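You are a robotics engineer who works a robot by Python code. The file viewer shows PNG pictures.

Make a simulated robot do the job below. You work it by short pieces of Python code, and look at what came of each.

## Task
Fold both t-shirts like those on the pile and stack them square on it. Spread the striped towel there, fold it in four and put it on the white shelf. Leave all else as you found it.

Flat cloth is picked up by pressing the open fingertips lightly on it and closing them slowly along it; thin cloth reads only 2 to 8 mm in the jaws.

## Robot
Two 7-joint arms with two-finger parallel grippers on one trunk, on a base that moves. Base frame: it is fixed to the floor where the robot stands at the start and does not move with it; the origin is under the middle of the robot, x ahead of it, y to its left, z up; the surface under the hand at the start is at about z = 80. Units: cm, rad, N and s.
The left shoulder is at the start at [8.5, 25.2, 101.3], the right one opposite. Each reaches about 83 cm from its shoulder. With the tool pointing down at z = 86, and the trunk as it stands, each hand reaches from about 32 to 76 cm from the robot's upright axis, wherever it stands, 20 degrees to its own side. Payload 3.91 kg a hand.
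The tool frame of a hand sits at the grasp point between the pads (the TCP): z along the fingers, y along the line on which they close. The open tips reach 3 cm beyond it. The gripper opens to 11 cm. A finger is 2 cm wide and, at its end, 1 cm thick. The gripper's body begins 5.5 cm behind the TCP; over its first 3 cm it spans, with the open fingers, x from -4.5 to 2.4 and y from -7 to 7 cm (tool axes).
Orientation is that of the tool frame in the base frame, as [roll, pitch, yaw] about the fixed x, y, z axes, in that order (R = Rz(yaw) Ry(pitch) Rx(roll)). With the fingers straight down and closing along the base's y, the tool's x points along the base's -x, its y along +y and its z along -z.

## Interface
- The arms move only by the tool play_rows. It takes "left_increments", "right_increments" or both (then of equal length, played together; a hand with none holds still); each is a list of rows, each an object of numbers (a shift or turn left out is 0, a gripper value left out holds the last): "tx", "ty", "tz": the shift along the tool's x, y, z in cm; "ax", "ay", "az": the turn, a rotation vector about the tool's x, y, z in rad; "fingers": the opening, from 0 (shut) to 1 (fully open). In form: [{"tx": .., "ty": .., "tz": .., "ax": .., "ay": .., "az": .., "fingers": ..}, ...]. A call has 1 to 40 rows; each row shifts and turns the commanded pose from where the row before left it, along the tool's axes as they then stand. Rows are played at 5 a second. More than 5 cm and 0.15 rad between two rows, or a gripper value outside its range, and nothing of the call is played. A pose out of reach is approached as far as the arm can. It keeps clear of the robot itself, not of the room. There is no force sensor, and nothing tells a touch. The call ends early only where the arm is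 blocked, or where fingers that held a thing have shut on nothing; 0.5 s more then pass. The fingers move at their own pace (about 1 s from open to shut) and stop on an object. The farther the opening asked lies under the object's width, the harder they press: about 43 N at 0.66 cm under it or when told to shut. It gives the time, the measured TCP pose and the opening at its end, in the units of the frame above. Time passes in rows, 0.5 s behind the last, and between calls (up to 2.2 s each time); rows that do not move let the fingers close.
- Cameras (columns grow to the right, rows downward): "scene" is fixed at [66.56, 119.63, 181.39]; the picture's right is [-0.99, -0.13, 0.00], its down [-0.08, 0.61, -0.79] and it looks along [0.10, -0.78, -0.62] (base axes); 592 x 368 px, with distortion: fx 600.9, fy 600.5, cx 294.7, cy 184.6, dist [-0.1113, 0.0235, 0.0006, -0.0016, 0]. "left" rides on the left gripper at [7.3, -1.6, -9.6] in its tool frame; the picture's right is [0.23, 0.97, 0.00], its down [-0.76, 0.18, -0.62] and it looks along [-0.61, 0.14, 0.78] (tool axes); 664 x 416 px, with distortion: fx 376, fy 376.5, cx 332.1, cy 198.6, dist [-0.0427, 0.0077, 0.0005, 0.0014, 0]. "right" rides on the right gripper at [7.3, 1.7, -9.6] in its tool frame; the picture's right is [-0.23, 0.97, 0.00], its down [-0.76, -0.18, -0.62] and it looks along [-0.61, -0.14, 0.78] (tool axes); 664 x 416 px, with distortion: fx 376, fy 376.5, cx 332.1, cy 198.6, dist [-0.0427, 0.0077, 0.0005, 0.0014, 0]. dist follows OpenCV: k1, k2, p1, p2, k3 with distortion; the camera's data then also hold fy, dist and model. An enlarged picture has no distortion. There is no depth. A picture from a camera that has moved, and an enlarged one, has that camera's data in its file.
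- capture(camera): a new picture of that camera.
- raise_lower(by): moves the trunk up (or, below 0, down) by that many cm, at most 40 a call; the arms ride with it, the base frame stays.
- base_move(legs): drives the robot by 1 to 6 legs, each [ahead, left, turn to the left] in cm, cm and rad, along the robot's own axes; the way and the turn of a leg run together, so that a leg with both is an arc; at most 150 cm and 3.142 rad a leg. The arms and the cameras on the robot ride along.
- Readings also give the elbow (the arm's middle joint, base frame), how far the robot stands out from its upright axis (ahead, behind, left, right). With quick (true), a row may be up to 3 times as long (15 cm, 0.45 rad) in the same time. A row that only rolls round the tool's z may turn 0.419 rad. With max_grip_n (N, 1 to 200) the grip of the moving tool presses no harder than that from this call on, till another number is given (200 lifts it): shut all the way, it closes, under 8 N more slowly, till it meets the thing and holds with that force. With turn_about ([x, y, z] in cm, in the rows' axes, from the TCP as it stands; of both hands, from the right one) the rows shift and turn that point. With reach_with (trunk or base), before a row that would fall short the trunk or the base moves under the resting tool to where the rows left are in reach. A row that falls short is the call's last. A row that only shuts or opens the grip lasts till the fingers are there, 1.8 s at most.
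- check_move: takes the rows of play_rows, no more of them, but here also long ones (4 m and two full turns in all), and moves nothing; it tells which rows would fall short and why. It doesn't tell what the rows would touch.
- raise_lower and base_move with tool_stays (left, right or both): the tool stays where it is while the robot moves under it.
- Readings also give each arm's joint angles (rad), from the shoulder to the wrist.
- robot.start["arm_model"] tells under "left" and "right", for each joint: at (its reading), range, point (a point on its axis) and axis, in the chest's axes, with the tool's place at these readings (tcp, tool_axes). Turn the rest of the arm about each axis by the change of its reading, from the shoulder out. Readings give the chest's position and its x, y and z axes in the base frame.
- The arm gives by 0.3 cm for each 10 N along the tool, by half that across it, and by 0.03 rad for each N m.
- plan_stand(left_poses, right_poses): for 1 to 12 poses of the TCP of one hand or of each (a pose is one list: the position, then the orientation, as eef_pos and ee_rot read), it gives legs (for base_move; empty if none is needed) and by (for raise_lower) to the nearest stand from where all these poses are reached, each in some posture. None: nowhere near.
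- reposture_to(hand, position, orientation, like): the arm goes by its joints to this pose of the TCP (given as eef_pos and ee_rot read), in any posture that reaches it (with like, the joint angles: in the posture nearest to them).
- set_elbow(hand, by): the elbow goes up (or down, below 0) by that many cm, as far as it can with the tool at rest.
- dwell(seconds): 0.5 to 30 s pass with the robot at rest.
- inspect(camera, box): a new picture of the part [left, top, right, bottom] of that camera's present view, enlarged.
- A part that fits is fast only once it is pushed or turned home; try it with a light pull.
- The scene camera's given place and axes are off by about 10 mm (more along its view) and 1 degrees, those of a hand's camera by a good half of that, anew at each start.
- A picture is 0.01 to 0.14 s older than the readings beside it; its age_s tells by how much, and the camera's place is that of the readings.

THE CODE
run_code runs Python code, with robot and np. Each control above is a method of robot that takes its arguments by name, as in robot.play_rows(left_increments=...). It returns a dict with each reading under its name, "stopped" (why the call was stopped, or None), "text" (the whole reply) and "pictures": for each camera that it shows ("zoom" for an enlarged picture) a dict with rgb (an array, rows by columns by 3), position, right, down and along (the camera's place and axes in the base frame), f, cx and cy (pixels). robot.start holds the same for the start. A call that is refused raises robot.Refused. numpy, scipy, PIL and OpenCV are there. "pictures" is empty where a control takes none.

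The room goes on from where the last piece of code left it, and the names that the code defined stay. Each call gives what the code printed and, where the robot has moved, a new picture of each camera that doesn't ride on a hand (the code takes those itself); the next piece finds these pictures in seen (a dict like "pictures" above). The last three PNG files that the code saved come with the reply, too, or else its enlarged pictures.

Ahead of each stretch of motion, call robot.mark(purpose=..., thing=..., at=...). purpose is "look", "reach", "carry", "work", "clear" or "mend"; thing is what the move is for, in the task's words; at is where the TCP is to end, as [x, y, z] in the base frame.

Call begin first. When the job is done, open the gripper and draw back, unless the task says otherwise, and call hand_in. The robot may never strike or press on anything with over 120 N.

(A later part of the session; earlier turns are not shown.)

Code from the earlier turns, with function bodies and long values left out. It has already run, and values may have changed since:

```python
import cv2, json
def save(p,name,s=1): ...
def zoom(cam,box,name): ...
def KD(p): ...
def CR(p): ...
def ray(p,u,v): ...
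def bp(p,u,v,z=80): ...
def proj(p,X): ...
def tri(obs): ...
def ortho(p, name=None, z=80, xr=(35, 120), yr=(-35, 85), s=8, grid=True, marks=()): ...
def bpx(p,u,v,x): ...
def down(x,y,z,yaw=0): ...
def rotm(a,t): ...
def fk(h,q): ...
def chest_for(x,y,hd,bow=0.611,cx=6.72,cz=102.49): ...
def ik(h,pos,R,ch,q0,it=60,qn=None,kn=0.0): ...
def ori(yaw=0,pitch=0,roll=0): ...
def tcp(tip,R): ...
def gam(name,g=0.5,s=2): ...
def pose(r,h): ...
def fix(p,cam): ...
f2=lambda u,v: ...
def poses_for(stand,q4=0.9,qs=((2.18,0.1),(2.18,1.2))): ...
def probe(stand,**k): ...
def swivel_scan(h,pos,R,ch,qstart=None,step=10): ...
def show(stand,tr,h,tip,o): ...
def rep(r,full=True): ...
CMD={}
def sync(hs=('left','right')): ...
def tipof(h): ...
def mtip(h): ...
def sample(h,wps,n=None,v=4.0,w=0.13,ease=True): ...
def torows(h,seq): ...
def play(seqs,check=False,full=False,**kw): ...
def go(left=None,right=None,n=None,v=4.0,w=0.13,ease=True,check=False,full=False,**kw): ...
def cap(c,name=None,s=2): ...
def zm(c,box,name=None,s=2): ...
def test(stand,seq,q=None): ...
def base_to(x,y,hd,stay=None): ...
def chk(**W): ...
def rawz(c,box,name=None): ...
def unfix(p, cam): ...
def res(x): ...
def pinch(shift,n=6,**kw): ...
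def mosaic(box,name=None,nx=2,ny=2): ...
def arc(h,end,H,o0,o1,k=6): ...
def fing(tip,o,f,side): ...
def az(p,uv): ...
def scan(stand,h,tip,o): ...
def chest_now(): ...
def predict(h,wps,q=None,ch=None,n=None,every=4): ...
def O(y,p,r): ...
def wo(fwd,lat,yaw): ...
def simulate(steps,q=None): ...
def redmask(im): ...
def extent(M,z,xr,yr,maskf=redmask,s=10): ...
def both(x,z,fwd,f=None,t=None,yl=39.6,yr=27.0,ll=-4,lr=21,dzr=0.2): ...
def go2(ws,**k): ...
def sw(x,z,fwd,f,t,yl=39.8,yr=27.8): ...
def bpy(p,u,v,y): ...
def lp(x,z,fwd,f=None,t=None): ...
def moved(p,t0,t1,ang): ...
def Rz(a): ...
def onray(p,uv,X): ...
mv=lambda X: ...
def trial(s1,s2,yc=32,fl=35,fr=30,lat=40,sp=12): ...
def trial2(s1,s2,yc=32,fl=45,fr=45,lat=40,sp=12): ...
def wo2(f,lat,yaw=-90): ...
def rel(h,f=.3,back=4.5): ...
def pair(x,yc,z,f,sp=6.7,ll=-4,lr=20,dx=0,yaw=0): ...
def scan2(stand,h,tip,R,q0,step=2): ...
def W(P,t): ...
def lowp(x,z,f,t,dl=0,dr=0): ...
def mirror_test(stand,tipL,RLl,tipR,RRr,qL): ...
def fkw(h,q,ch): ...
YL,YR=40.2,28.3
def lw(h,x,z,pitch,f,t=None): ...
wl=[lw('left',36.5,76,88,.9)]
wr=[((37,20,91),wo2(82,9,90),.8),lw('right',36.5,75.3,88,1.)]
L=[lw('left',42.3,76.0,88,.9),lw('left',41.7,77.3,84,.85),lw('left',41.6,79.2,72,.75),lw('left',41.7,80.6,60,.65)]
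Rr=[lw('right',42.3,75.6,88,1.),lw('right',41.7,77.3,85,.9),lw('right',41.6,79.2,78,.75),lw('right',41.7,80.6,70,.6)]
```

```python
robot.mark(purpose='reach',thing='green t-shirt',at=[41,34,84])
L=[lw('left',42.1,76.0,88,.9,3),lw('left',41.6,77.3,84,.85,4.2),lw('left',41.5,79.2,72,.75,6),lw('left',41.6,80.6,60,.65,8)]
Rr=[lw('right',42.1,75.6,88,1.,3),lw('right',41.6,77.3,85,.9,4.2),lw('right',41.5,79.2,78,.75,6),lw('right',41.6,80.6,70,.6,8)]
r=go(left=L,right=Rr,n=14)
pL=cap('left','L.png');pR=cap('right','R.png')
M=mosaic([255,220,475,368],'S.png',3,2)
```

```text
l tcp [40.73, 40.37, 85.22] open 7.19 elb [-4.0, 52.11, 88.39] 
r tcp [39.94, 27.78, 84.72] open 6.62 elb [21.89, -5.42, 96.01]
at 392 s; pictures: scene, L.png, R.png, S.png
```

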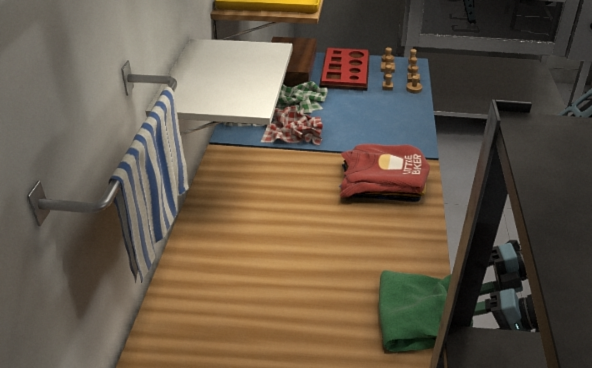

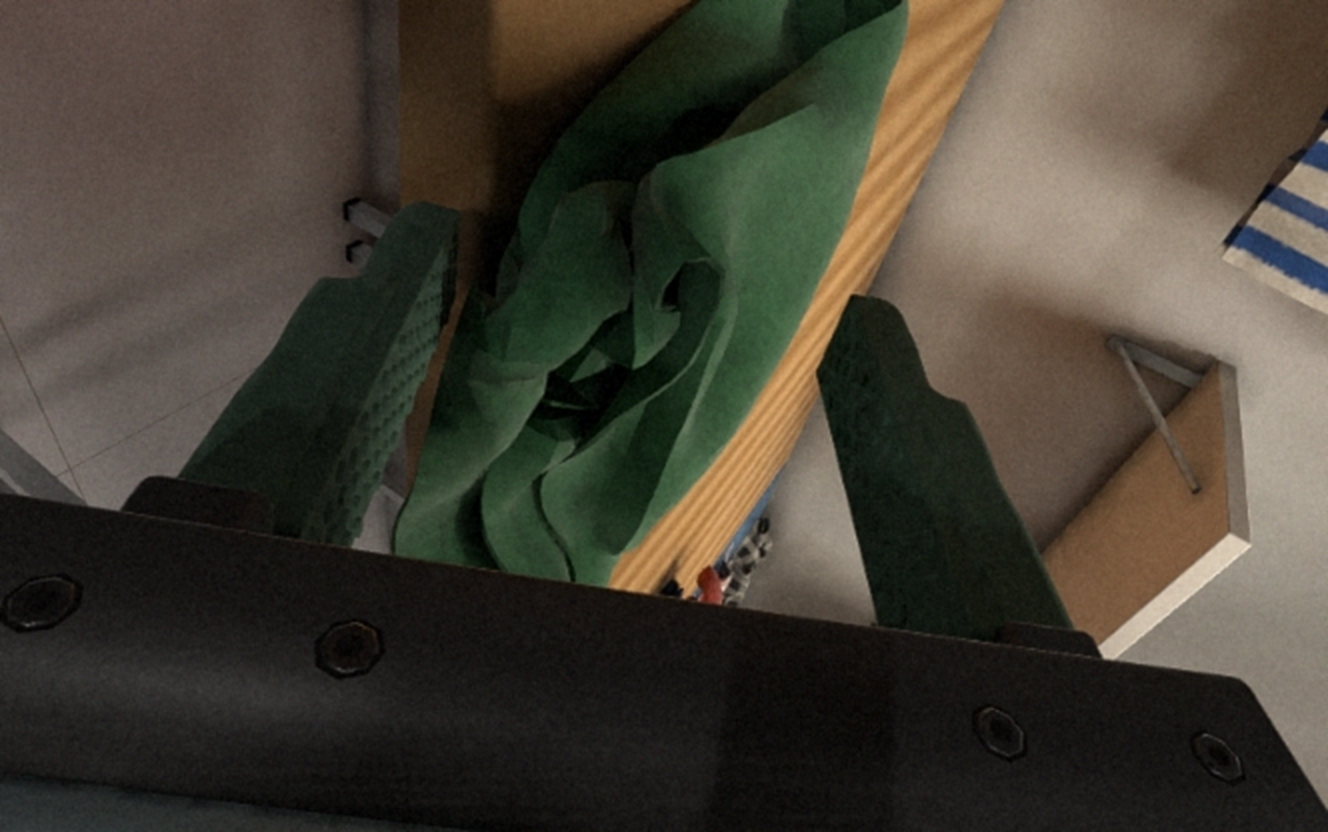

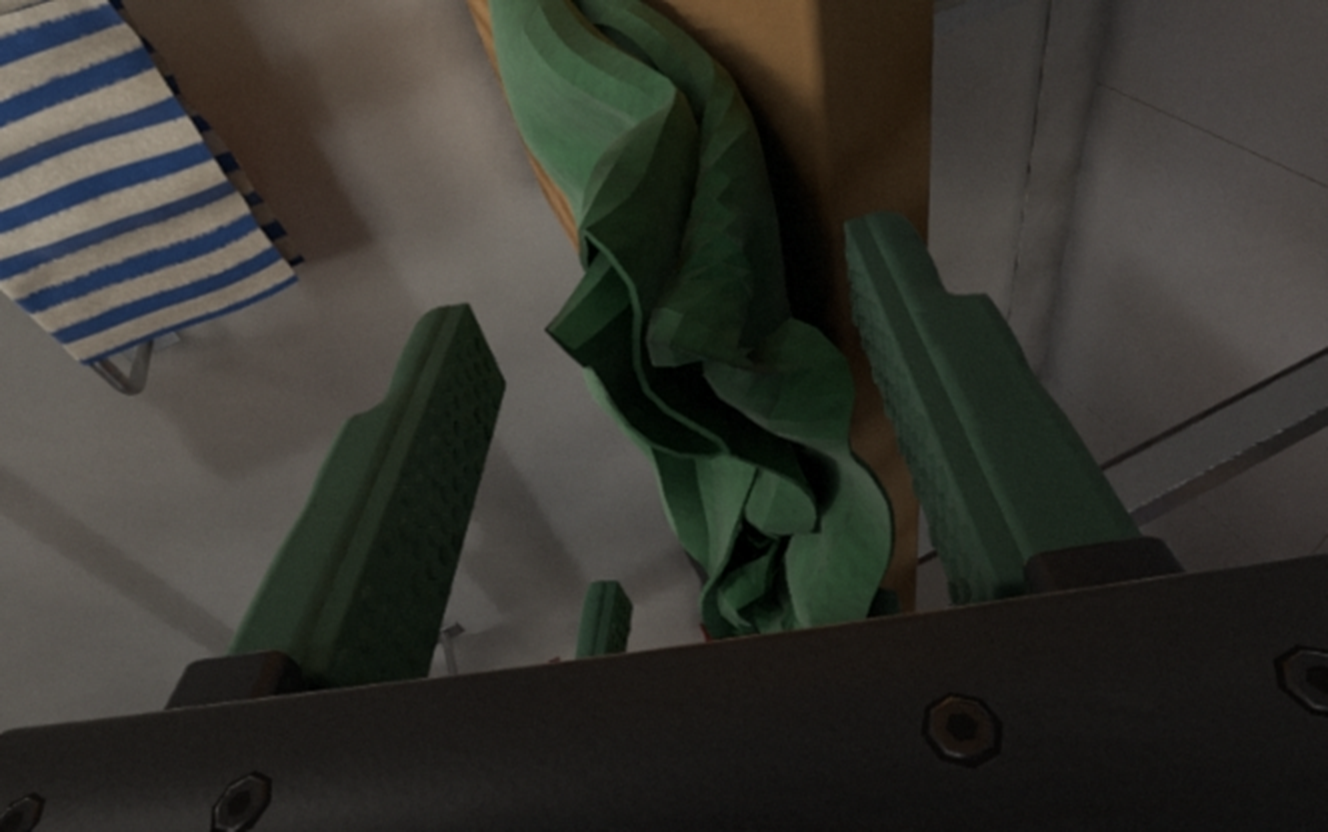

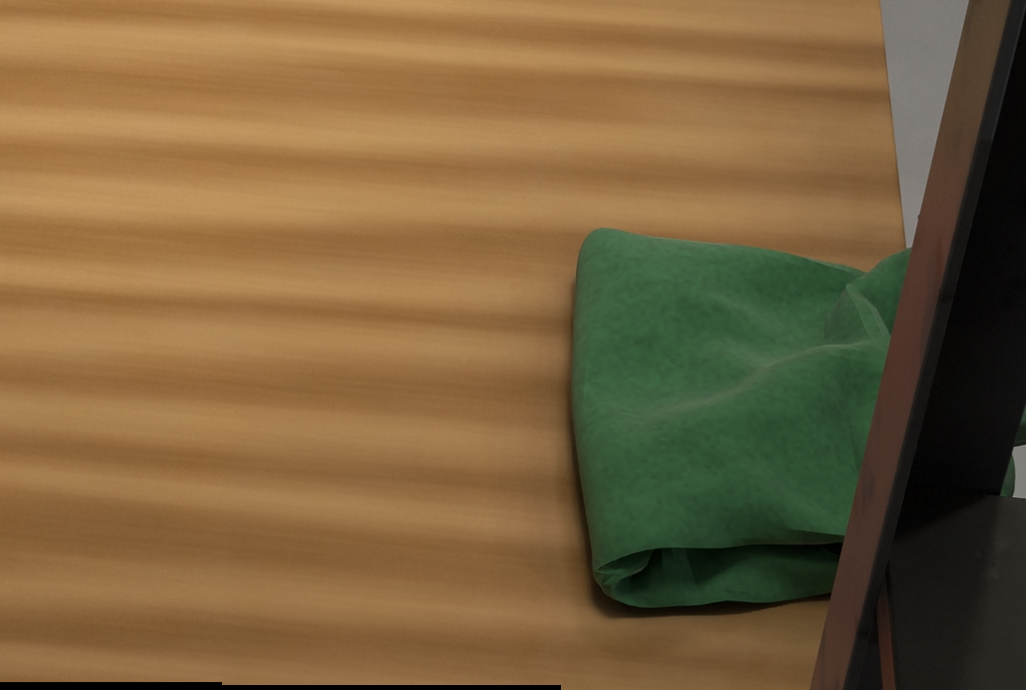

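```python
from PIL import Image,ImageDraw
def drawgrid(p,name,h,s=2,g=0.6):
    im=(255*(p['rgb']/255.)**g).astype(np.uint8);im=cv2.resize(im,None,fx=s,fy=s,interpolation=cv2.INTER_CUBIC)
    t,R,f=tipof(h),CMD[h][1],CMD[h][2]
    for d in (0,1,2,3):
        for ox,c in ((1,(255,0,0)),(-1,(0,0,255))):
            P=np.array([t-d*R[:,2]+ox*R[:,0]+k*R[:,1] for k in np.linspace(-f*5.5,f*5.5,20)])
            uv=(proj(p,P)+.5)*s-.5
            cv2.polylines(im,[uv.astype(np.int32)],False,c,1)
    Image.fromarray(im).save(name)
drawgrid(pL,'L.png','left');drawgrid(pR,'R.png','right')
print(pL['position'],pR['position'])
```

```text
[32.31 48.47 88.43] [31.94 19.57 85.71]
at 392 s; pictures: L.png, R.png
```

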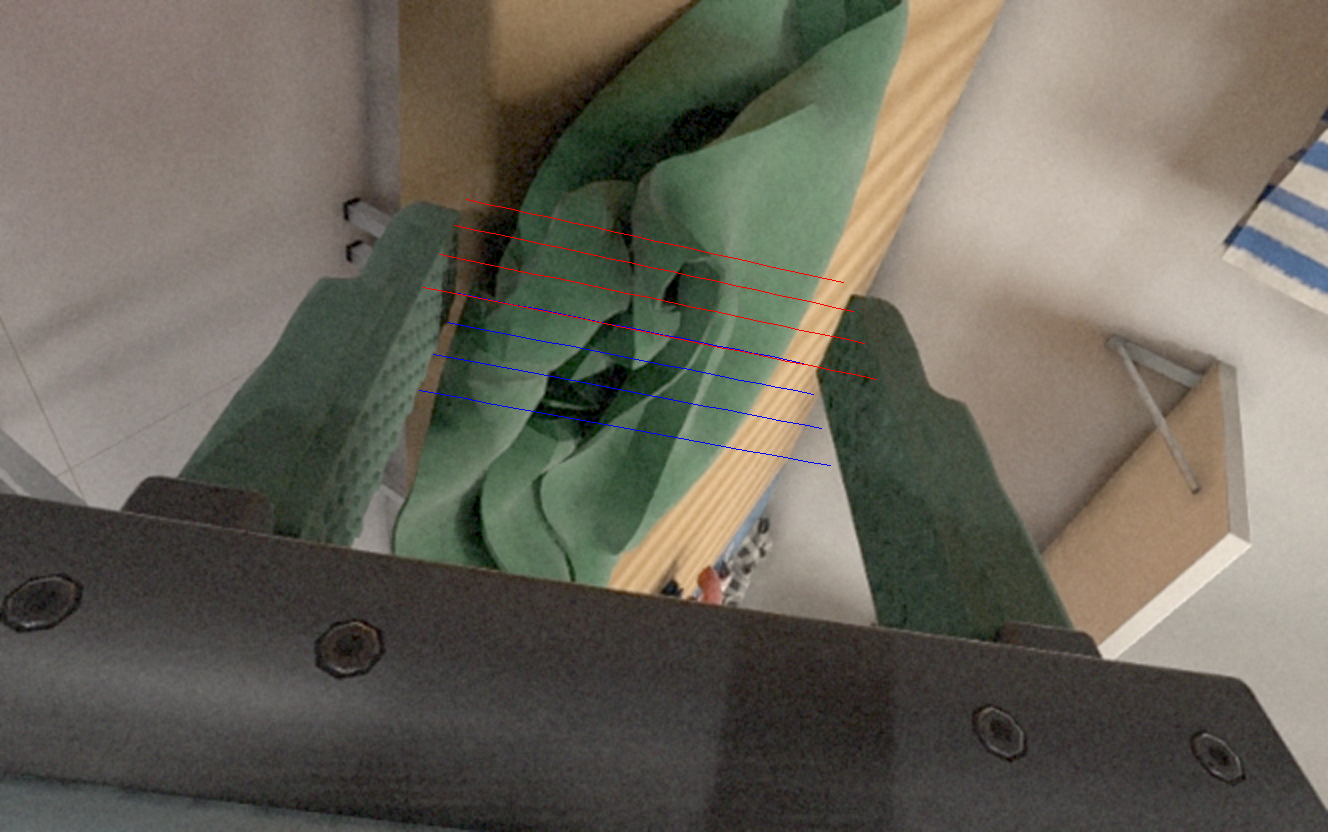

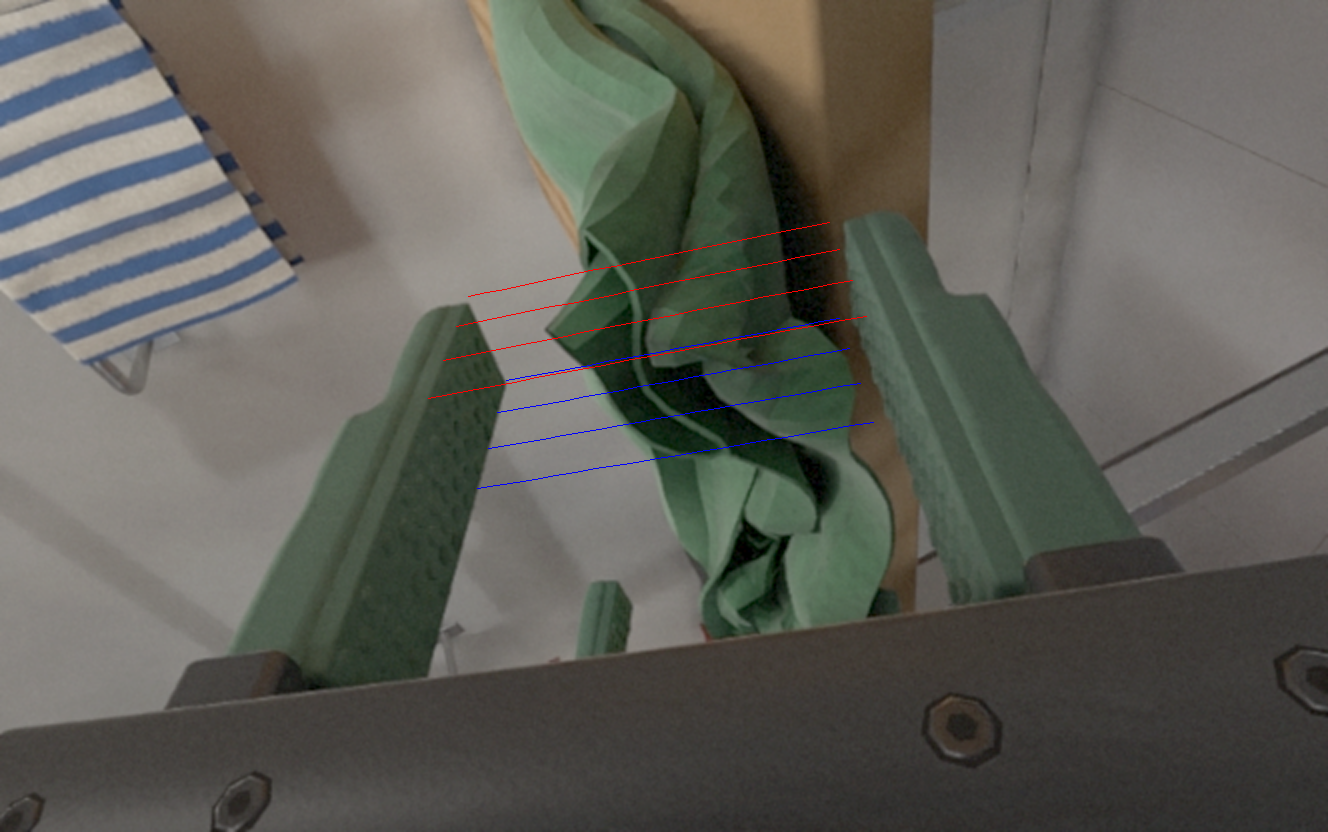

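```python
L=[lw('left',42.0,80.9,56,.45,2),lw('left',42.4,81.2,55,.2,4.5),lw('left',42.5,81.3,55,0.,7),lw('left',42.5,81.3,55,0.,9)]
Rr=[lw('right',42.0,80.9,68,.45,2),lw('right',42.4,81.25,66,.2,4.5),lw('right',42.5,81.35,65,0.,7),lw('right',42.5,81.35,65,0.,9)]
r=go(left=L,right=Rr,n=9,ease=False)
pL=cap('left','L.png');pR=cap('right','R.png');gam('L.png',.6,1);gam('R.png',.6,1)
M=mosaic([255,220,475,368],'S.png',3,2)
```

```text
l tcp [40.04, 40.36, 83.13] open 0.66 elb [-3.99, 52.5, 88.5] 
r tcp [39.77, 27.78, 82.6] open 0.75 elb [21.61, -5.41, 95.8] 
  dev left [-0.01 -0.05  0.11]
at 395 s; pictures: scene, L.png, R.png, S.png
```

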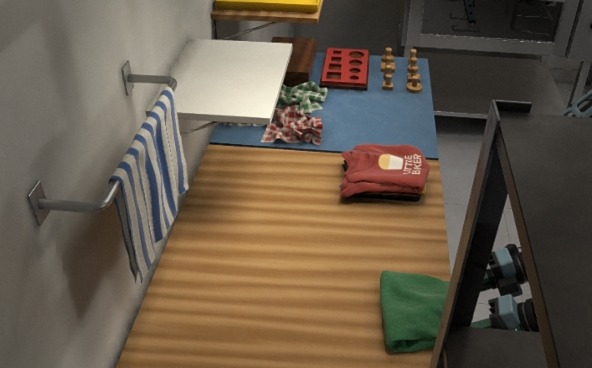

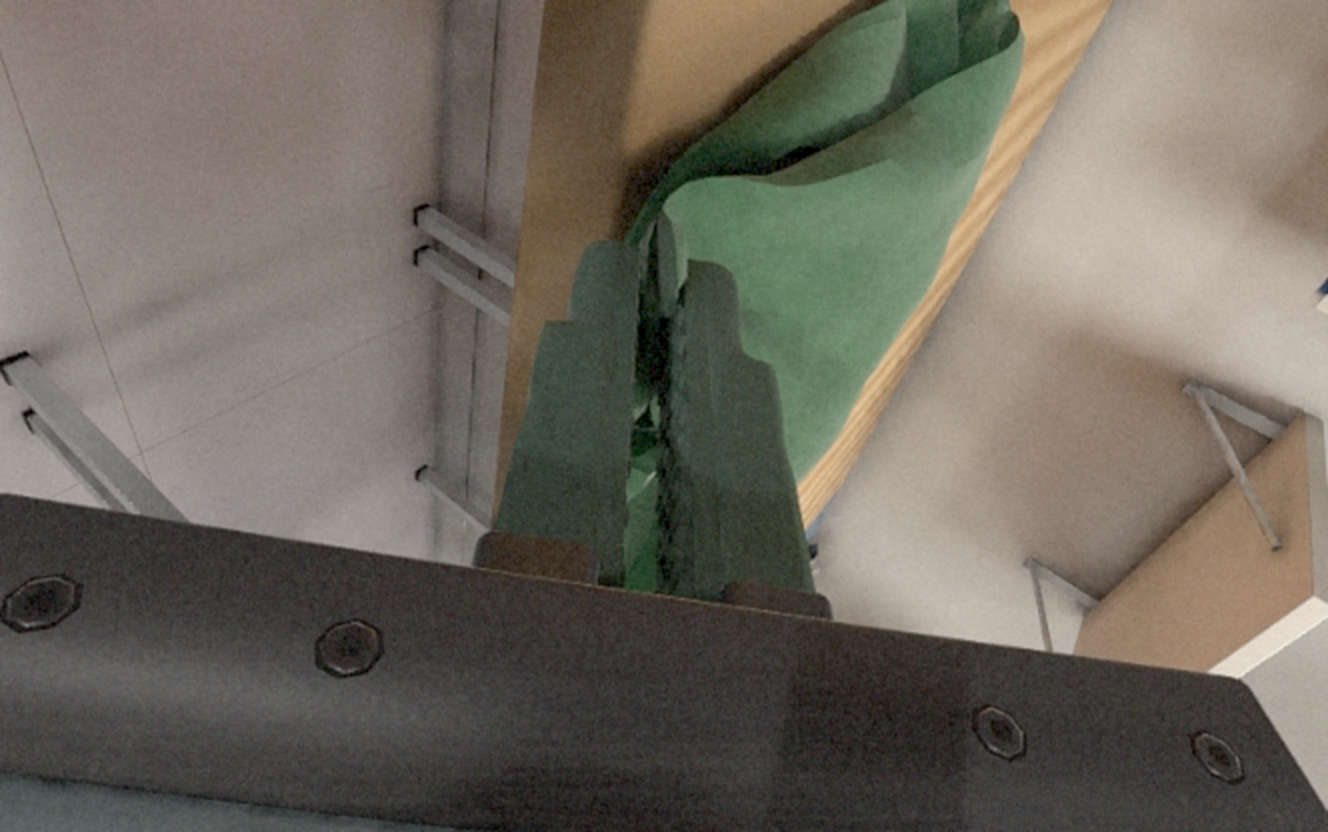

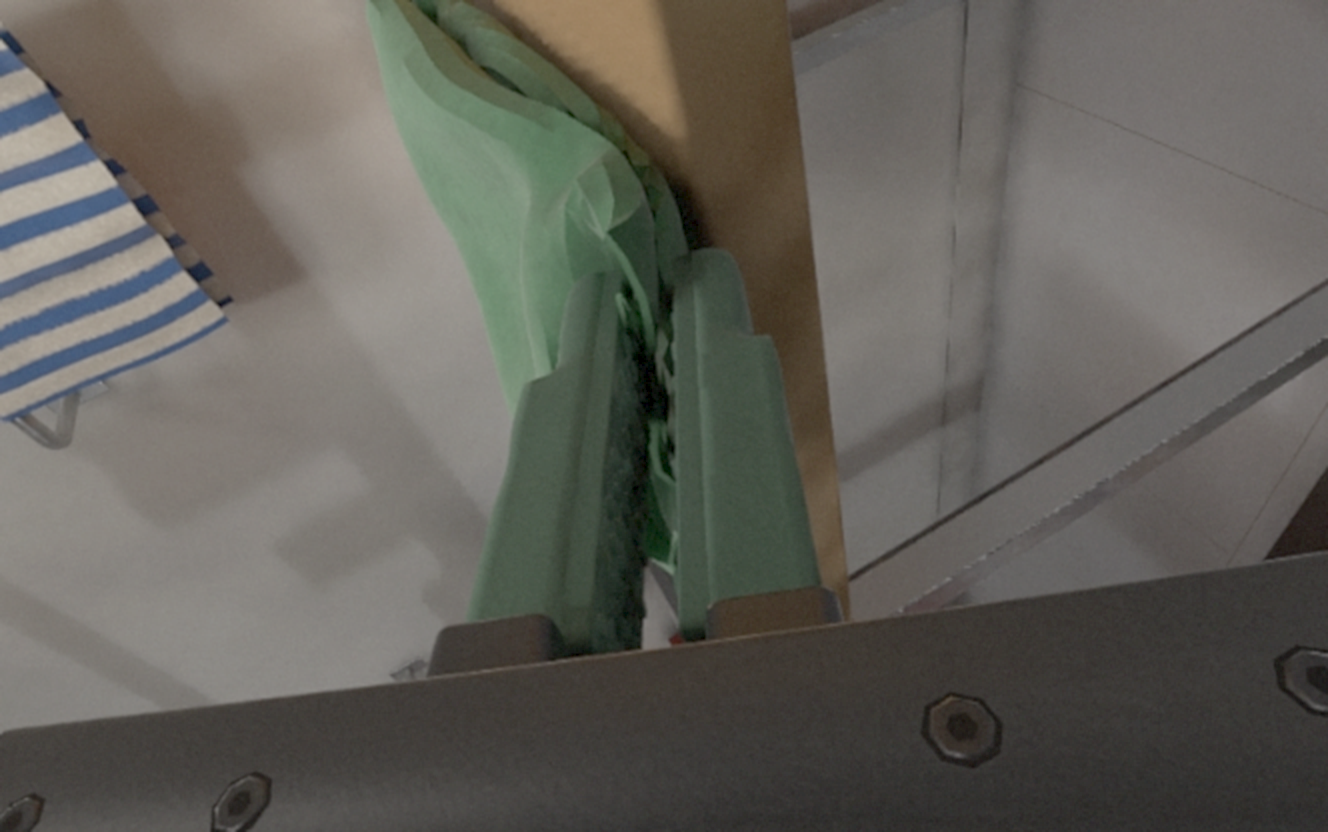

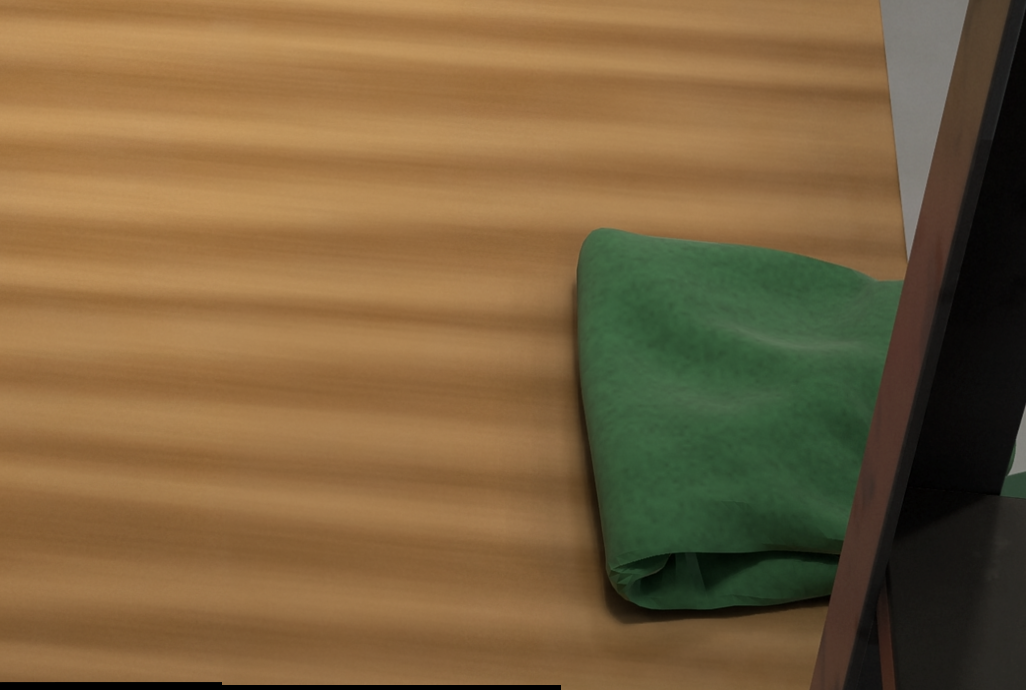

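```python
def hw(x,yc,z,pitch,sp=11.9,yaw=0):
    return {'left':(np.array([x,yc+sp/2,z]),wo2(pitch,-4)),'right':(np.array([x,yc-sp/2,z]),wo2(pitch,8,90))}
for st in ((8,-10,0),(12,-10,0)):
    q=simulate([(None,hw(46,34.2,92,42)),(None,hw(48,32,102,32)),(None,hw(44,24,110,30)),(st,hw(44+st[0]+5.8,24-25.6,110,30)),(None,hw(50,-10,106,20)),(None,hw(58,-10,101,10)),(None,hw(65,-10,94,0)),(None,hw(67,-10,90.5,-10))])
    print()
```

```text
[-5.79 15.6   0.06] l [46.   40.15 92.  ] elb [ 9. 53. 90.] max [ 9. 53.] wr [ 31.  42. 108.] q [ 0.61  0.39 -0.22  2.2   0.3  -1.6  -1.17] 
[-5.79 15.6   0.06] r [46.   28.25 92.  ] elb [ 26.  -4. 101.] max [26. -4.] wr [ 31.  25. 108.] q [ 1.32 -0.07 -1.29  1.6   0.24 -1.59 -0.26] 
[-5.79 15.6   0.06] l [ 48.    37.95 102.  ] elb [21. 55. 99.] max [21. 55.] wr [ 36.  39. 121.] q [ 1.09  0.47 -0.4   2.08  0.62 -1.95 -0.93] 
[-5.79 15.6   0.06] r [ 48.    26.05 102.  ] elb [ 29.  -4. 107.] max [29. -4.] wr [ 36.  23. 120.] q [ 1.49 -0.1  -1.04  1.56  0.53 -1.78 -0.4 ] 
[-5.79 15.6   0.06] l [ 44.    29.95 110.  ] elb [ 27.  57. 112.] max [27. 57.] wr [ 33.  31. 129.] q [ 1.61  0.56 -0.87  2.11  1.04 -1.95 -0.39] 
[-5.79 15.6   0.06] r [ 44.    18.05 110.  ] elb [ 31. -11. 112.] max [31. -4.] wr [ 33.  15. 129.] q [ 1.66  0.12 -0.99  1.85  0.86 -1.96 -0.27] 
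[  8. -10.   0.] l [ 57.8    4.35 110.  ] elb [ 41.  31. 112.] max [41. 53.] wr [ 47.   6. 129.] q [ 1.61  0.56 -0.87  2.11  1.04 -1.95 -0.39] 
[  8. -10.   0.] r [ 57.8   -7.55 110.  ] elb [ 45. -37. 112.] max [ 45. -14.] wr [ 47. -11. 129.] q [ 1.66  0.11 -0.99  1.85  0.86 -1.96 -0.27] 
[  8. -10.   0.] l [ 50.    -4.05 106.  ] elb [ 44.  25. 113.] max [44. 30.] wr [ 42.  -3. 127.] q [ 1.68  0.38 -1.07  2.16  1.21 -1.99 -0.02] 
[  8. -10.   0.] r [ 50.   -15.95 106.  ] elb [ 43. -46. 111.] max [ 45. -37.] wr [ 43. -19. 126.] q [ 1.6   0.39 -0.99  2.19  1.17 -1.98 -0.07] 
[  8. -10.   0.] l [ 58.    -4.05 101.  ] elb [ 44.  24. 111.] max [44. 25.] wr [ 54.  -3. 123.] q [ 1.64  0.36 -1.11  1.76  1.2  -1.85 -0.33] 
[  8. -10.   0.] r [ 58.   -15.95 101.  ] elb [ 43. -45. 110.] max [ 43. -45.] wr [ 54. -19. 122.] q [ 1.57  0.37 -1.02  1.79  1.18 -1.84 -0.36] 
[  8. -10.   0.] l [65.   -4.05 94.  ] elb [ 44.  20. 111.] max [44. 24.] wr [ 65.  -3. 116.] q [ 1.62  0.22 -1.16  1.25  1.21 -1.73 -0.65] 
[  8. -10.   0.] r [ 65.   -15.95  94.  ] elb [ 44. -41. 109.] max [ 44. -41.] wr [ 65. -19. 116.] q [ 1.57  0.24 -1.07  1.27  1.19 -1.73 -0.67] 
[  8. -10.   0.] l [67.   -4.05 90.5 ] elb [ 45.  14. 111.] max [45. 19.] wr [ 71.  -3. 112.] q [ 1.65  0.06 -1.17  0.79  1.27 -1.73 -0.88] 
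[  8. -10.   0.] r [ 67.   -15.95  90.5 ] elb [ 45. -35. 110.] max [ 45. -35.] wr [ 71. -19. 112.] q [ 1.61  0.09 -1.08  0.84  1.25 -1.73 -0.89] 

[-5.79 15.6   0.06] l [46.   40.15 92.  ] elb [ 9. 53. 90.] max [ 9. 53.] wr [ 31.  42. 108.] q [ 0.61  0.39 -0.22  2.2   0.3  -1.6  -1.17] 
[-5.79 15.6   0.06] r [46.   28.25 92.  ] elb [ 26.  -4. 101.] max [26. -4.] wr [ 31.  25. 108.] q [ 1.32 -0.07 -1.29  1.6   0.24 -1.59 -0.26] 
[-5.79 15.6   0.06] l [ 48.    37.95 102.  ] elb [21. 55. 99.] max [21. 55.] wr [ 36.  39. 121.] q [ 1.09  0.47 -0.4   2.08  0.62 -1.95 -0.93] 
[-5.79 15.6   0.06] r [ 48.    26.05 102.  ] elb [ 29.  -4. 107.] max [29. -4.] wr [ 36.  23. 120.] q [ 1.49 -0.1  -1.04  1.56  0.53 -1.78 -0.4 ] 
[-5.79 15.6   0.06] l [ 44.    29.95 110.  ] elb [ 27.  57. 112.] max [27. 57.] wr [ 33.  31. 129.] q [ 1.61  0.56 -0.87  2.11  1.04 -1.95 -0.39] 
[-5.79 15.6   0.06] r [ 44.    18.05 110.  ] elb [ 31. -11. 112.] max [31. -4.] wr [ 33.  15. 129.] q [ 1.66  0.12 -0.99  1.85  0.86 -1.96 -0.27] 
[ 12. -10.   0.] l [ 61.8    4.35 110.  ] elb [ 45.  31. 112.] max [45. 53.] wr [ 51.   6. 129.] q [ 1.61  0.56 -0.87  2.11  1.04 -1.95 -0.39] 
[ 12. -10.   0.] r [ 61.8   -7.55 110.  ] elb [ 49. -37. 112.] max [ 49. -14.] wr [ 51. -11. 129.] q [ 1.66  0.11 -0.99  1.85  0.86 -1.96 -0.27] 
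[ 12. -10.   0.] l [ 50.    -4.05 106.  ] elb [ 48.  25. 114.] max [48. 30.] wr [ 42.  -3. 127.] q [ 1.73  0.39 -1.12  2.28  1.29 -1.98  0.13] 
[ 12. -10.   0.] r [ 50.   -15.95 106.  ] elb [ 47. -46. 112.] max [ 49. -38.] wr [ 43. -19. 126.] q [ 1.65  0.4  -1.04  2.31  1.25 -1.98  0.08] 
[ 12. -10.   0.] l [ 58.    -4.05 101.  ] elb [ 47.  26. 112.] max [48. 26.] wr [ 54.  -3. 123.] q [ 1.66  0.4  -1.16  1.92  1.26 -1.84 -0.19] 
[ 12. -10.   0.] r [ 58.   -15.95 101.  ] elb [ 47. -46. 110.] max [ 47. -46.] wr [ 54. -19. 122.] q [ 1.58  0.42 -1.07  1.94  1.23 -1.83 -0.23] 
[ 12. -10.   0.] l [65.   -4.05 94.  ] elb [ 48.  23. 110.] max [48. 26.] wr [ 65.  -3. 116.] q [ 1.62  0.31 -1.21  1.46  1.27 -1.73 -0.5 ] 
[ 12. -10.   0.] r [ 65.   -15.95  94.  ] elb [ 47. -43. 109.] max [ 47. -43.] wr [ 65. -19. 116.] q [ 1.55  0.32 -1.12  1.49  1.24 -1.73 -0.53] 
[ 12. -10.   0.] l [67.   -4.05 90.5 ] elb [ 48.  19. 110.] max [48. 22.] wr [ 71.  -3. 112.] q [ 1.61  0.19 -1.22  1.11  1.34 -1.74 -0.69] 
[ 12. -10.   0.] r [ 67.   -15.95  90.5 ] elb [ 48. -39. 109.] max [ 48. -39.] wr [ 71. -19. 112.] q [ 1.56  0.21 -1.13  1.14  1.31 -1.74 -0.71]
at 395 s; pictures: none, as the robot has not moved
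```

```python
def HW(P,**k):
    out={'left':[],'right':[]}
    for row in P:
        d=hw(*row[:4],**k)
        for h in out: out[h].append((d[h][0],d[h][1],None)+((row[4],) if len(row)>4 else ()))
    return out
W_=HW([(44.5,34.25,87,54),(48,33.5,97,48),(48.5,29,105.5,45),(47,23,110,43)])
predict('left',W_['left'],n=22)
robot.mark(purpose='carry',thing='green t-shirt',at=[45,23,112])
r=go(**W_,n=22)
pL=cap('left','L.png');pR=cap('right','R.png');gam('L.png',.6,1);gam('R.png',.6,1)
M=mosaic([340,100,520,300],'S.png',2,2)
```

```text
l 3 tip [44. 40. 86.] elb [-1. 53. 89.] wr [26. 42. 99.] q [ 0.28  0.39 -0.22  2.19  0.08 -1.1  -1.16] 
l 7 tip [47. 40. 92.] elb [ 6. 53. 90.] wr [ 30.  42. 106.] q [ 0.5   0.39 -0.22  2.22  0.2  -1.38 -1.18] 
l 11 tip [48. 39. 99.] elb [14. 52. 92.] wr [ 32.  40. 114.] q [ 0.75  0.35 -0.24  2.22  0.28 -1.68 -1.17] 
l 15 tip [ 48.  35. 105.] elb [20. 49. 95.] wr [ 33.  37. 121.] q [ 0.98  0.26 -0.31  2.19  0.28 -1.92 -1.11] 
l 19 tip [ 48.  31. 109.] elb [ 25.  52. 102.] wr [ 33.  32. 125.] q [ 1.25  0.39 -0.6   2.17  0.51 -1.97 -0.75] 
l 21 tip [ 47.  29. 110.] elb [ 26.  53. 105.] wr [ 32.  30. 126.] q [ 1.37  0.42 -0.71  2.16  0.6  -1.97 -0.62] 
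l tcp [44.98, 29.11, 112.23] open 0.64 elb [26.19, 51.31, 104.09] 
r tcp [45.01, 16.61, 112.14] open 0.75 elb [30.4, -11.88, 109.29]
at 400 s; pictures: scene, L.png, R.png, S.png
```

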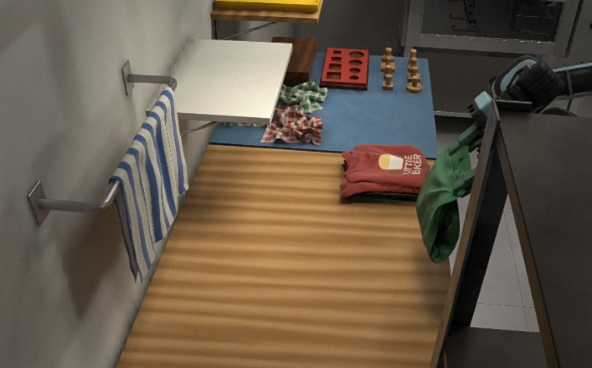

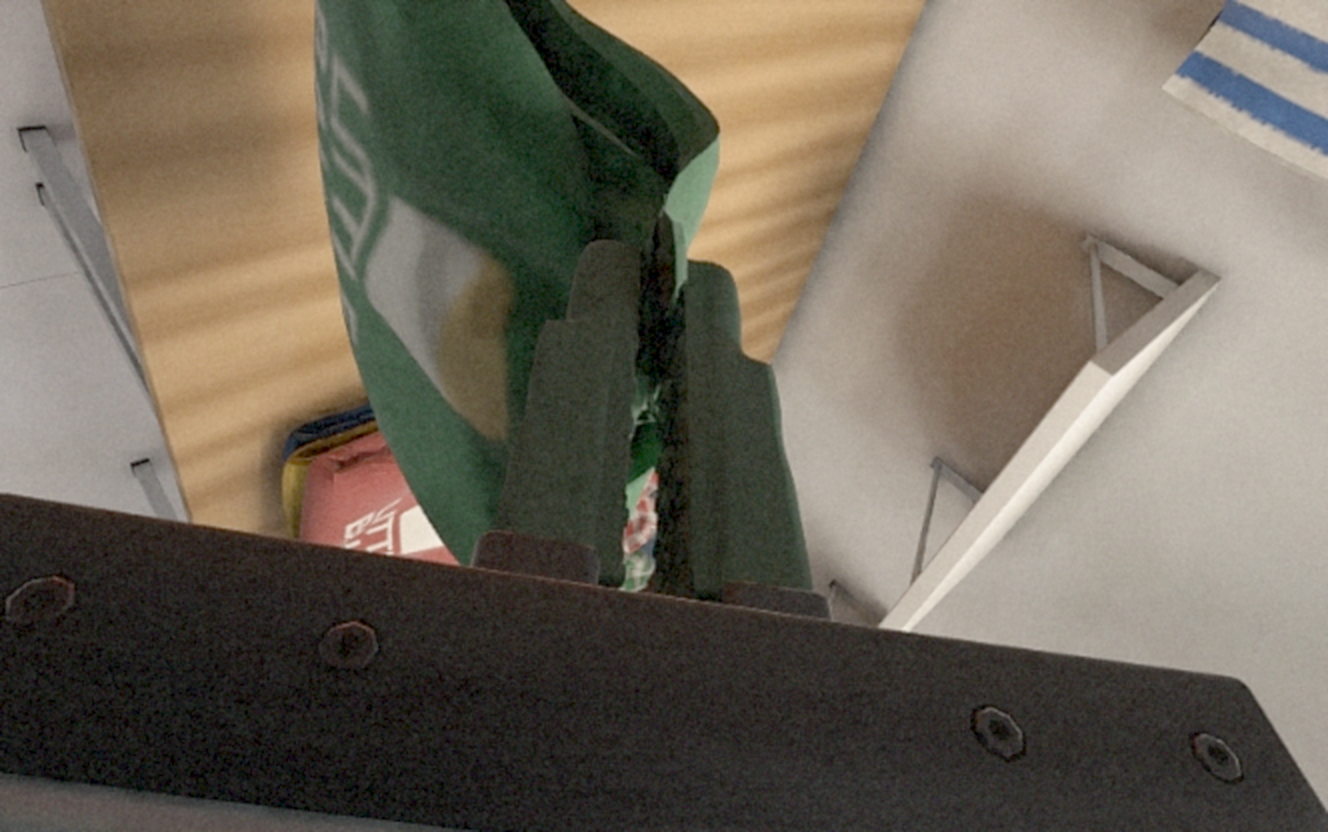

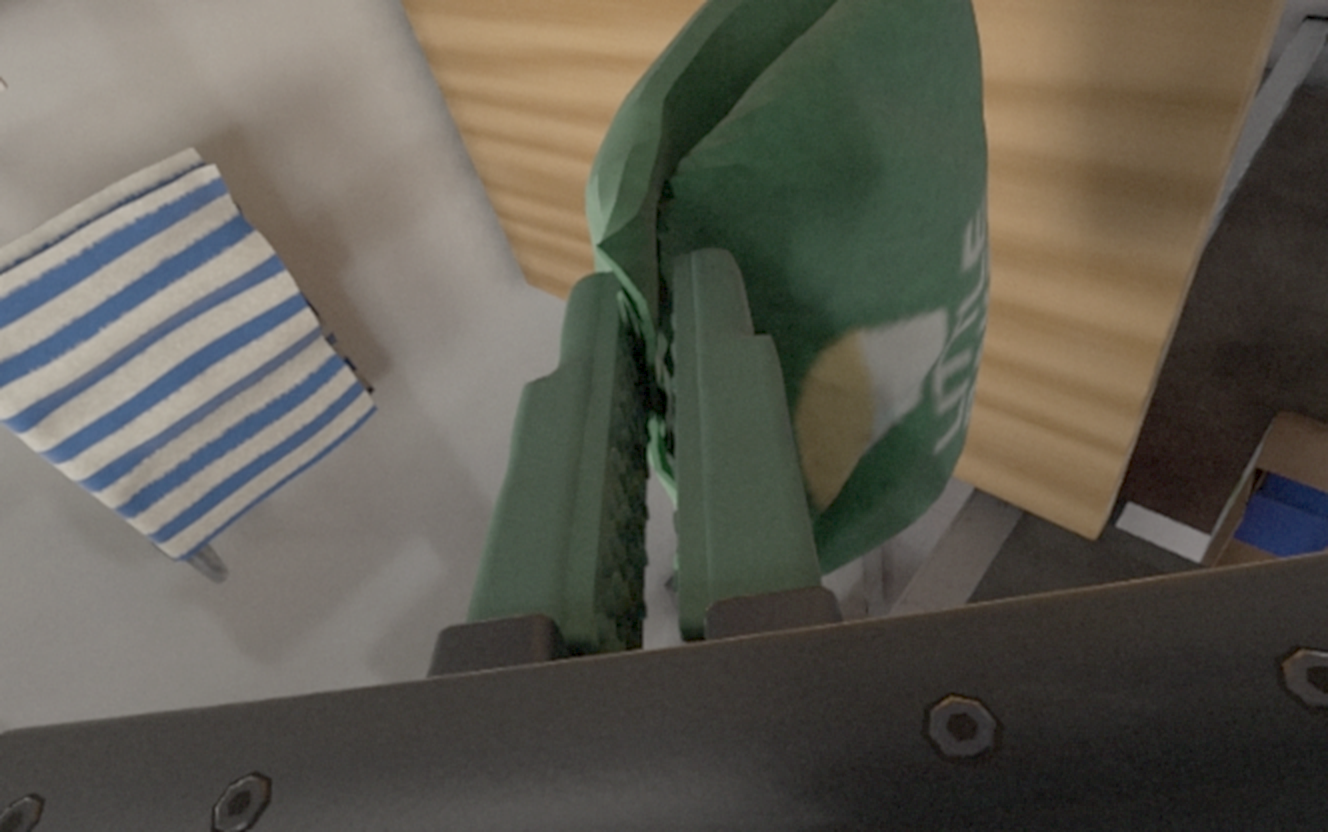

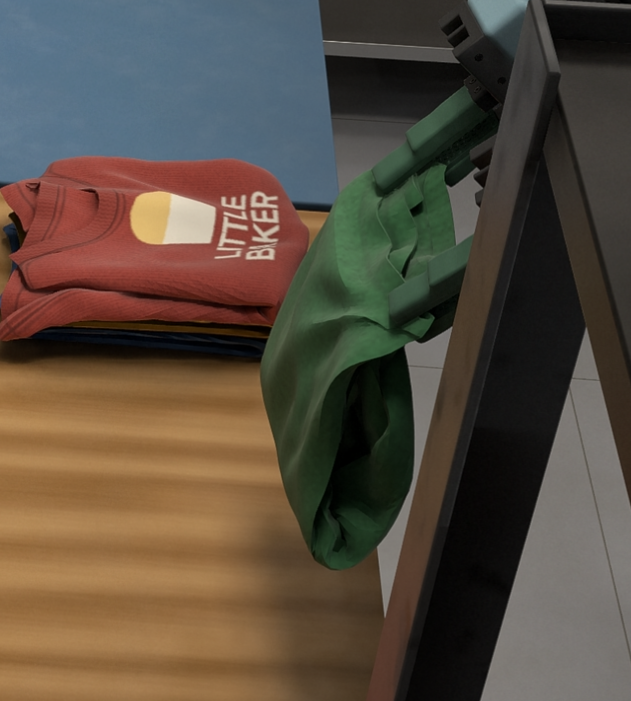

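```python
print(bpy(M,335,568,32), bpy(M,262,375,30))
robot.mark(purpose='carry',thing='green t-shirt',at=[59,-3,112])
r=base_to(8.5,-10,0)
print(r['robot x, y, heading'],tipof('left'),tipof('right'))
pL=cap('left','L.png');pR=cap('right','R.png');gam('L.png',.7,1);gam('R.png',.7,1)
M=mosaic([310,60,470,230],'S.png',2,2)
```

```text
[48.65 32.   93.66] [ 54.39  30.   106.14]
l tcp [59.3, 3.16, 112.26] open 0.64 elb [40.59, 25.39, 104.11] q [1.326, 0.368, -0.663, 2.159, 0.539, -2.011, -0.674]
r tcp [59.35, -9.26, 112.16] open 0.75 elb [44.69, -37.8, 109.29] q [1.548, 0.15, -0.997, 1.934, 0.565, -1.89, -0.389]
t 403.1 base [8.79, -10.1, 0.001] chest [11.14, -10.18, 120.46] [0.9404, 0.0016, -0.34] out [54.0, 28.0, 43.0, 35.0] [-45.5, 6.0]
[8.79, -10.1, 0.001] [ 61.34   2.96 110.07] [ 61.38  -8.85 109.99]
at 404 s; pictures: scene, L.png, R.png, S.png
```

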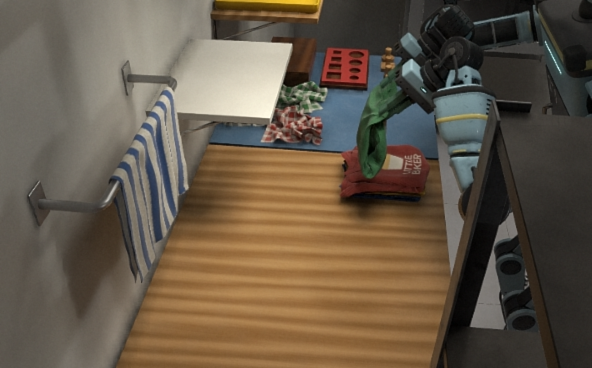

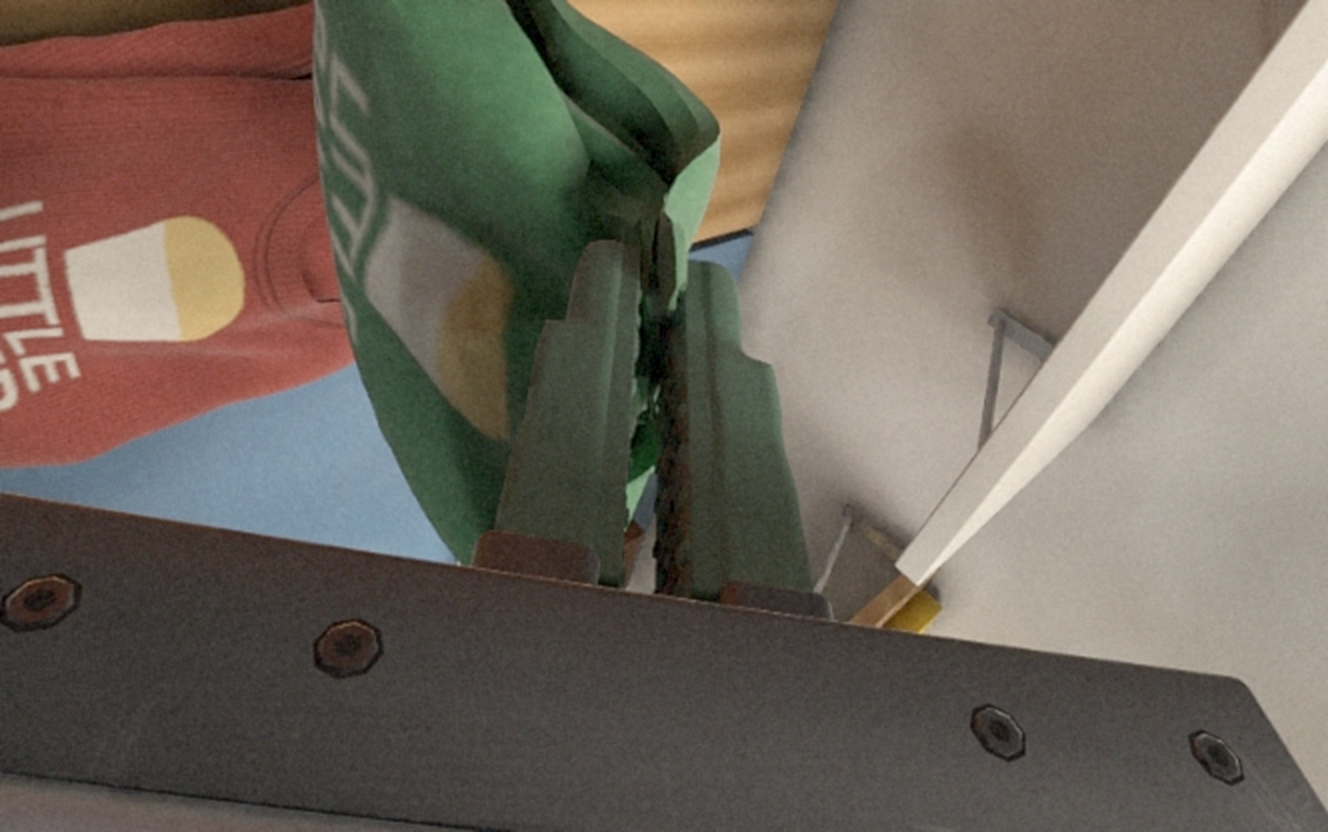

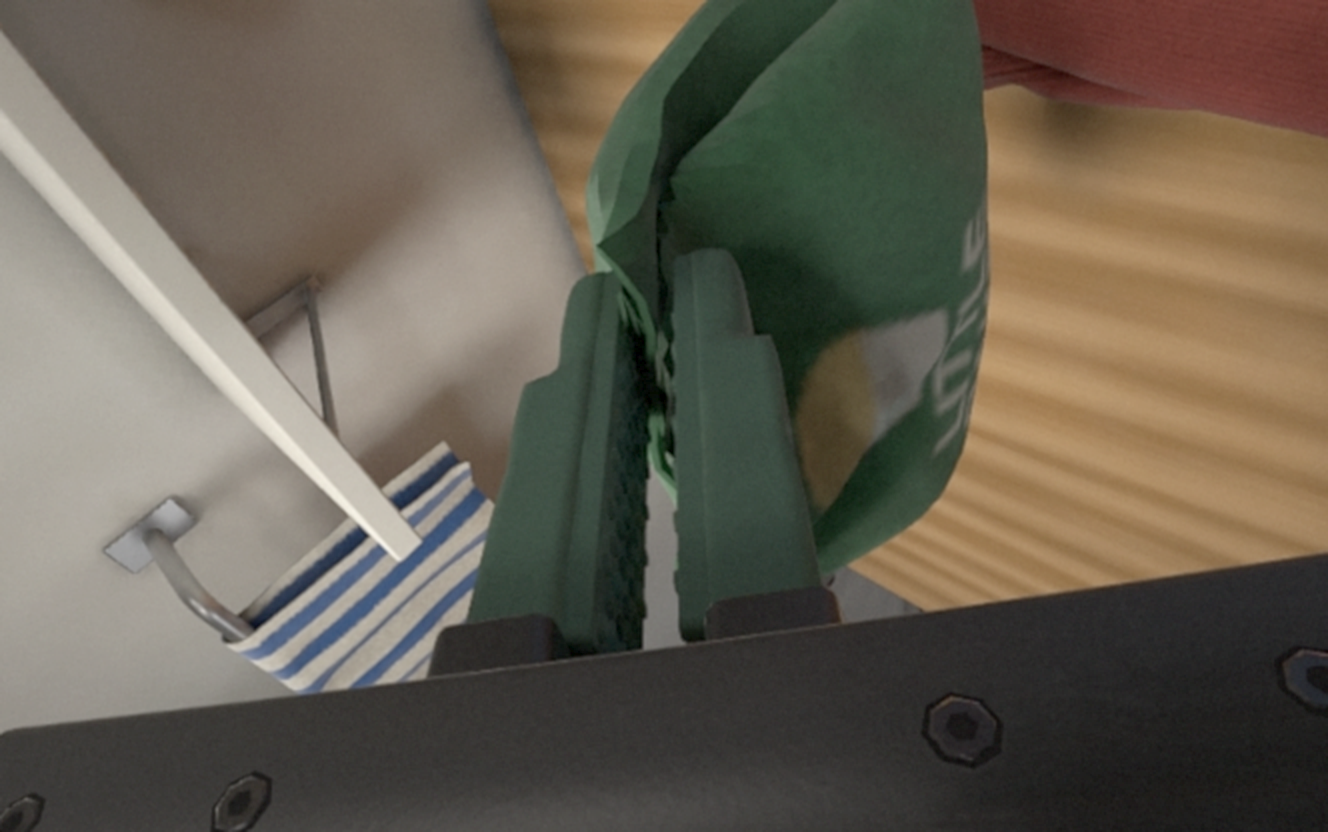

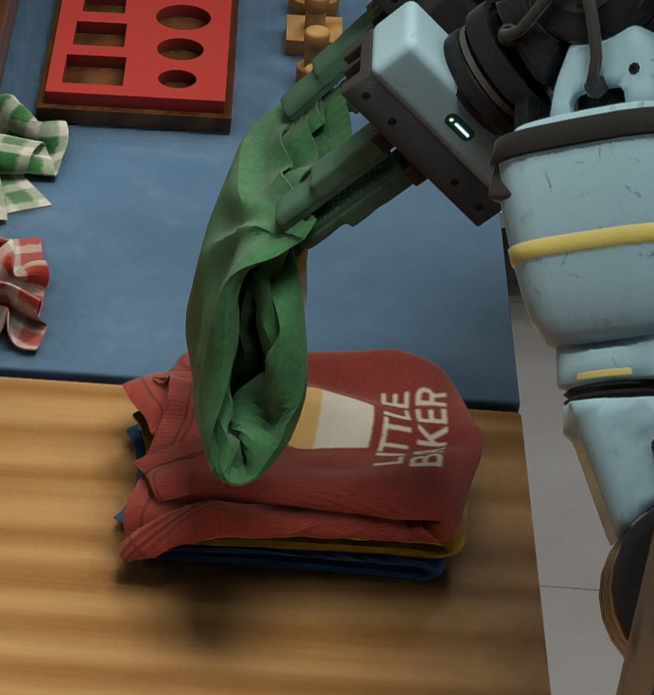

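```python
M1=M
M0=mosaic([340,100,520,300],None,2,2);M0=dict(M0);M0['position']=np.array(M0['position'])+np.array([14.33,-25.97,0])
print(tri([(M0,335,569),(M1,237,486)]))
print(tri([(M0,388,325),(M1,278,222)]), tipof('left'))
print(tri([(M0,372,190),(M1,283,113)]), tipof('right'))
Mt=mosaic([255,220,475,368],None,3,2)
print(bp(Mt,600,228,83),bp(Mt,610,585,82),bp(Mt,700,608,80.5),bp(Mt,760,248,82.5),bp(Mt,870,280,82),bp(Mt,830,595,80.5))
for u,v,z in ((443,575,80.6),(200,565,80.5),(465,545,83),(455,542,84.5),(120,555,84),(483,440,86),(430,358,86),(310,352,86.5),(125,385,85),(115,520,82),(128,430,82)):
    print(u,v,bp(M1,u,v,z))
for u,v in ((65,250),(165,222),(185,340),(78,338),(240,280),(310,5),(100,50),(355,368),(100,460)):
    print('L',bp(pL,*f2(u,v),87), bp(pL,*f2(u,v),85.5))
for u,v in ((990,88),(1150,108),(1320,133)):
    print('R',bp(pR,*f2(u,v),85))
print(tri([(pL,*f2(78,338)),(M1,375,404)]),tri([(pL,*f2(65,250)),(M1,369,448)]))
```

```text
(array([63.16,  6.8 , 94.3 ]), [0.040603175515902194, 0.04060317551590146])
(array([ 62.44,   3.99, 110.5 ]), [0.16718307616014683, 0.16718307616017913]) [ 61.34   2.96 110.07]
(array([ 62.26,  -9.39, 109.94]), [0.11954833948221984, 0.11954833948224625]) [ 61.38  -8.85 109.99]
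[58.21 25.06 83.  ] [57.53 45.12 82.  ] [53.5 44.7 80.5] [50.47 24.91 82.5 ] [45.21 25.86 82.  ] [47.87 43.3  80.5 ]
443 575 [49.1  -3.28 80.6 ]
200 565 [64.74 -2.38 80.5 ]
465 545 [48.01 -3.55 83.  ]
455 542 [48.92 -1.89 84.5 ]
120 555 [69.87  1.53 84.  ]
483 440 [ 46.93 -10.98  86.  ]
430 358 [ 50.08 -20.05  86.  ]
310 352 [ 58.31 -18.97  86.5 ]
125 385 [ 70.71 -15.54  85.  ]
115 520 [70.49 -4.46 82.  ]
128 430 [ 70.28 -14.47  82.  ]
L [54.27 -8.86 87.  ] [54.38 -9.84 85.5 ]
L [57.88 -8.46 87.  ] [58.16 -9.42 85.5 ]
L [ 57.55 -14.71  87.  ] [ 57.82 -15.98  85.5 ]
L [ 53.67 -13.1   87.  ] [ 53.75 -14.3   85.5 ]
L [ 60.34 -12.14  87.  ] [ 60.74 -13.28  85.5 ]
L [64.45 -0.18 87.  ] [65.05 -0.74 85.5 ]
L [57.11 -1.41 87.  ] [57.36 -2.03 85.5 ]
L [ 65.54 -19.87  87.  ] [ 66.2 -21.4  85.5]
L [ 52.76 -20.42  87.  ] [ 52.79 -21.97  85.5 ]
R [66.01 -0.19 85.  ]
R [59.52 -0.31 85.  ]
R [53.94 -0.31 85.  ]
(array([ 53.83, -13.85,  86.14]), [0.11966157824639198, 0.11966157824636652]) (array([54.34, -9.83, 85.49]), [0.035323997836422046, 0.0353239978364334])
at 404 s; pictures: 1097_zoom.png, 1098_zoom.png, 1099_zoom.png
```

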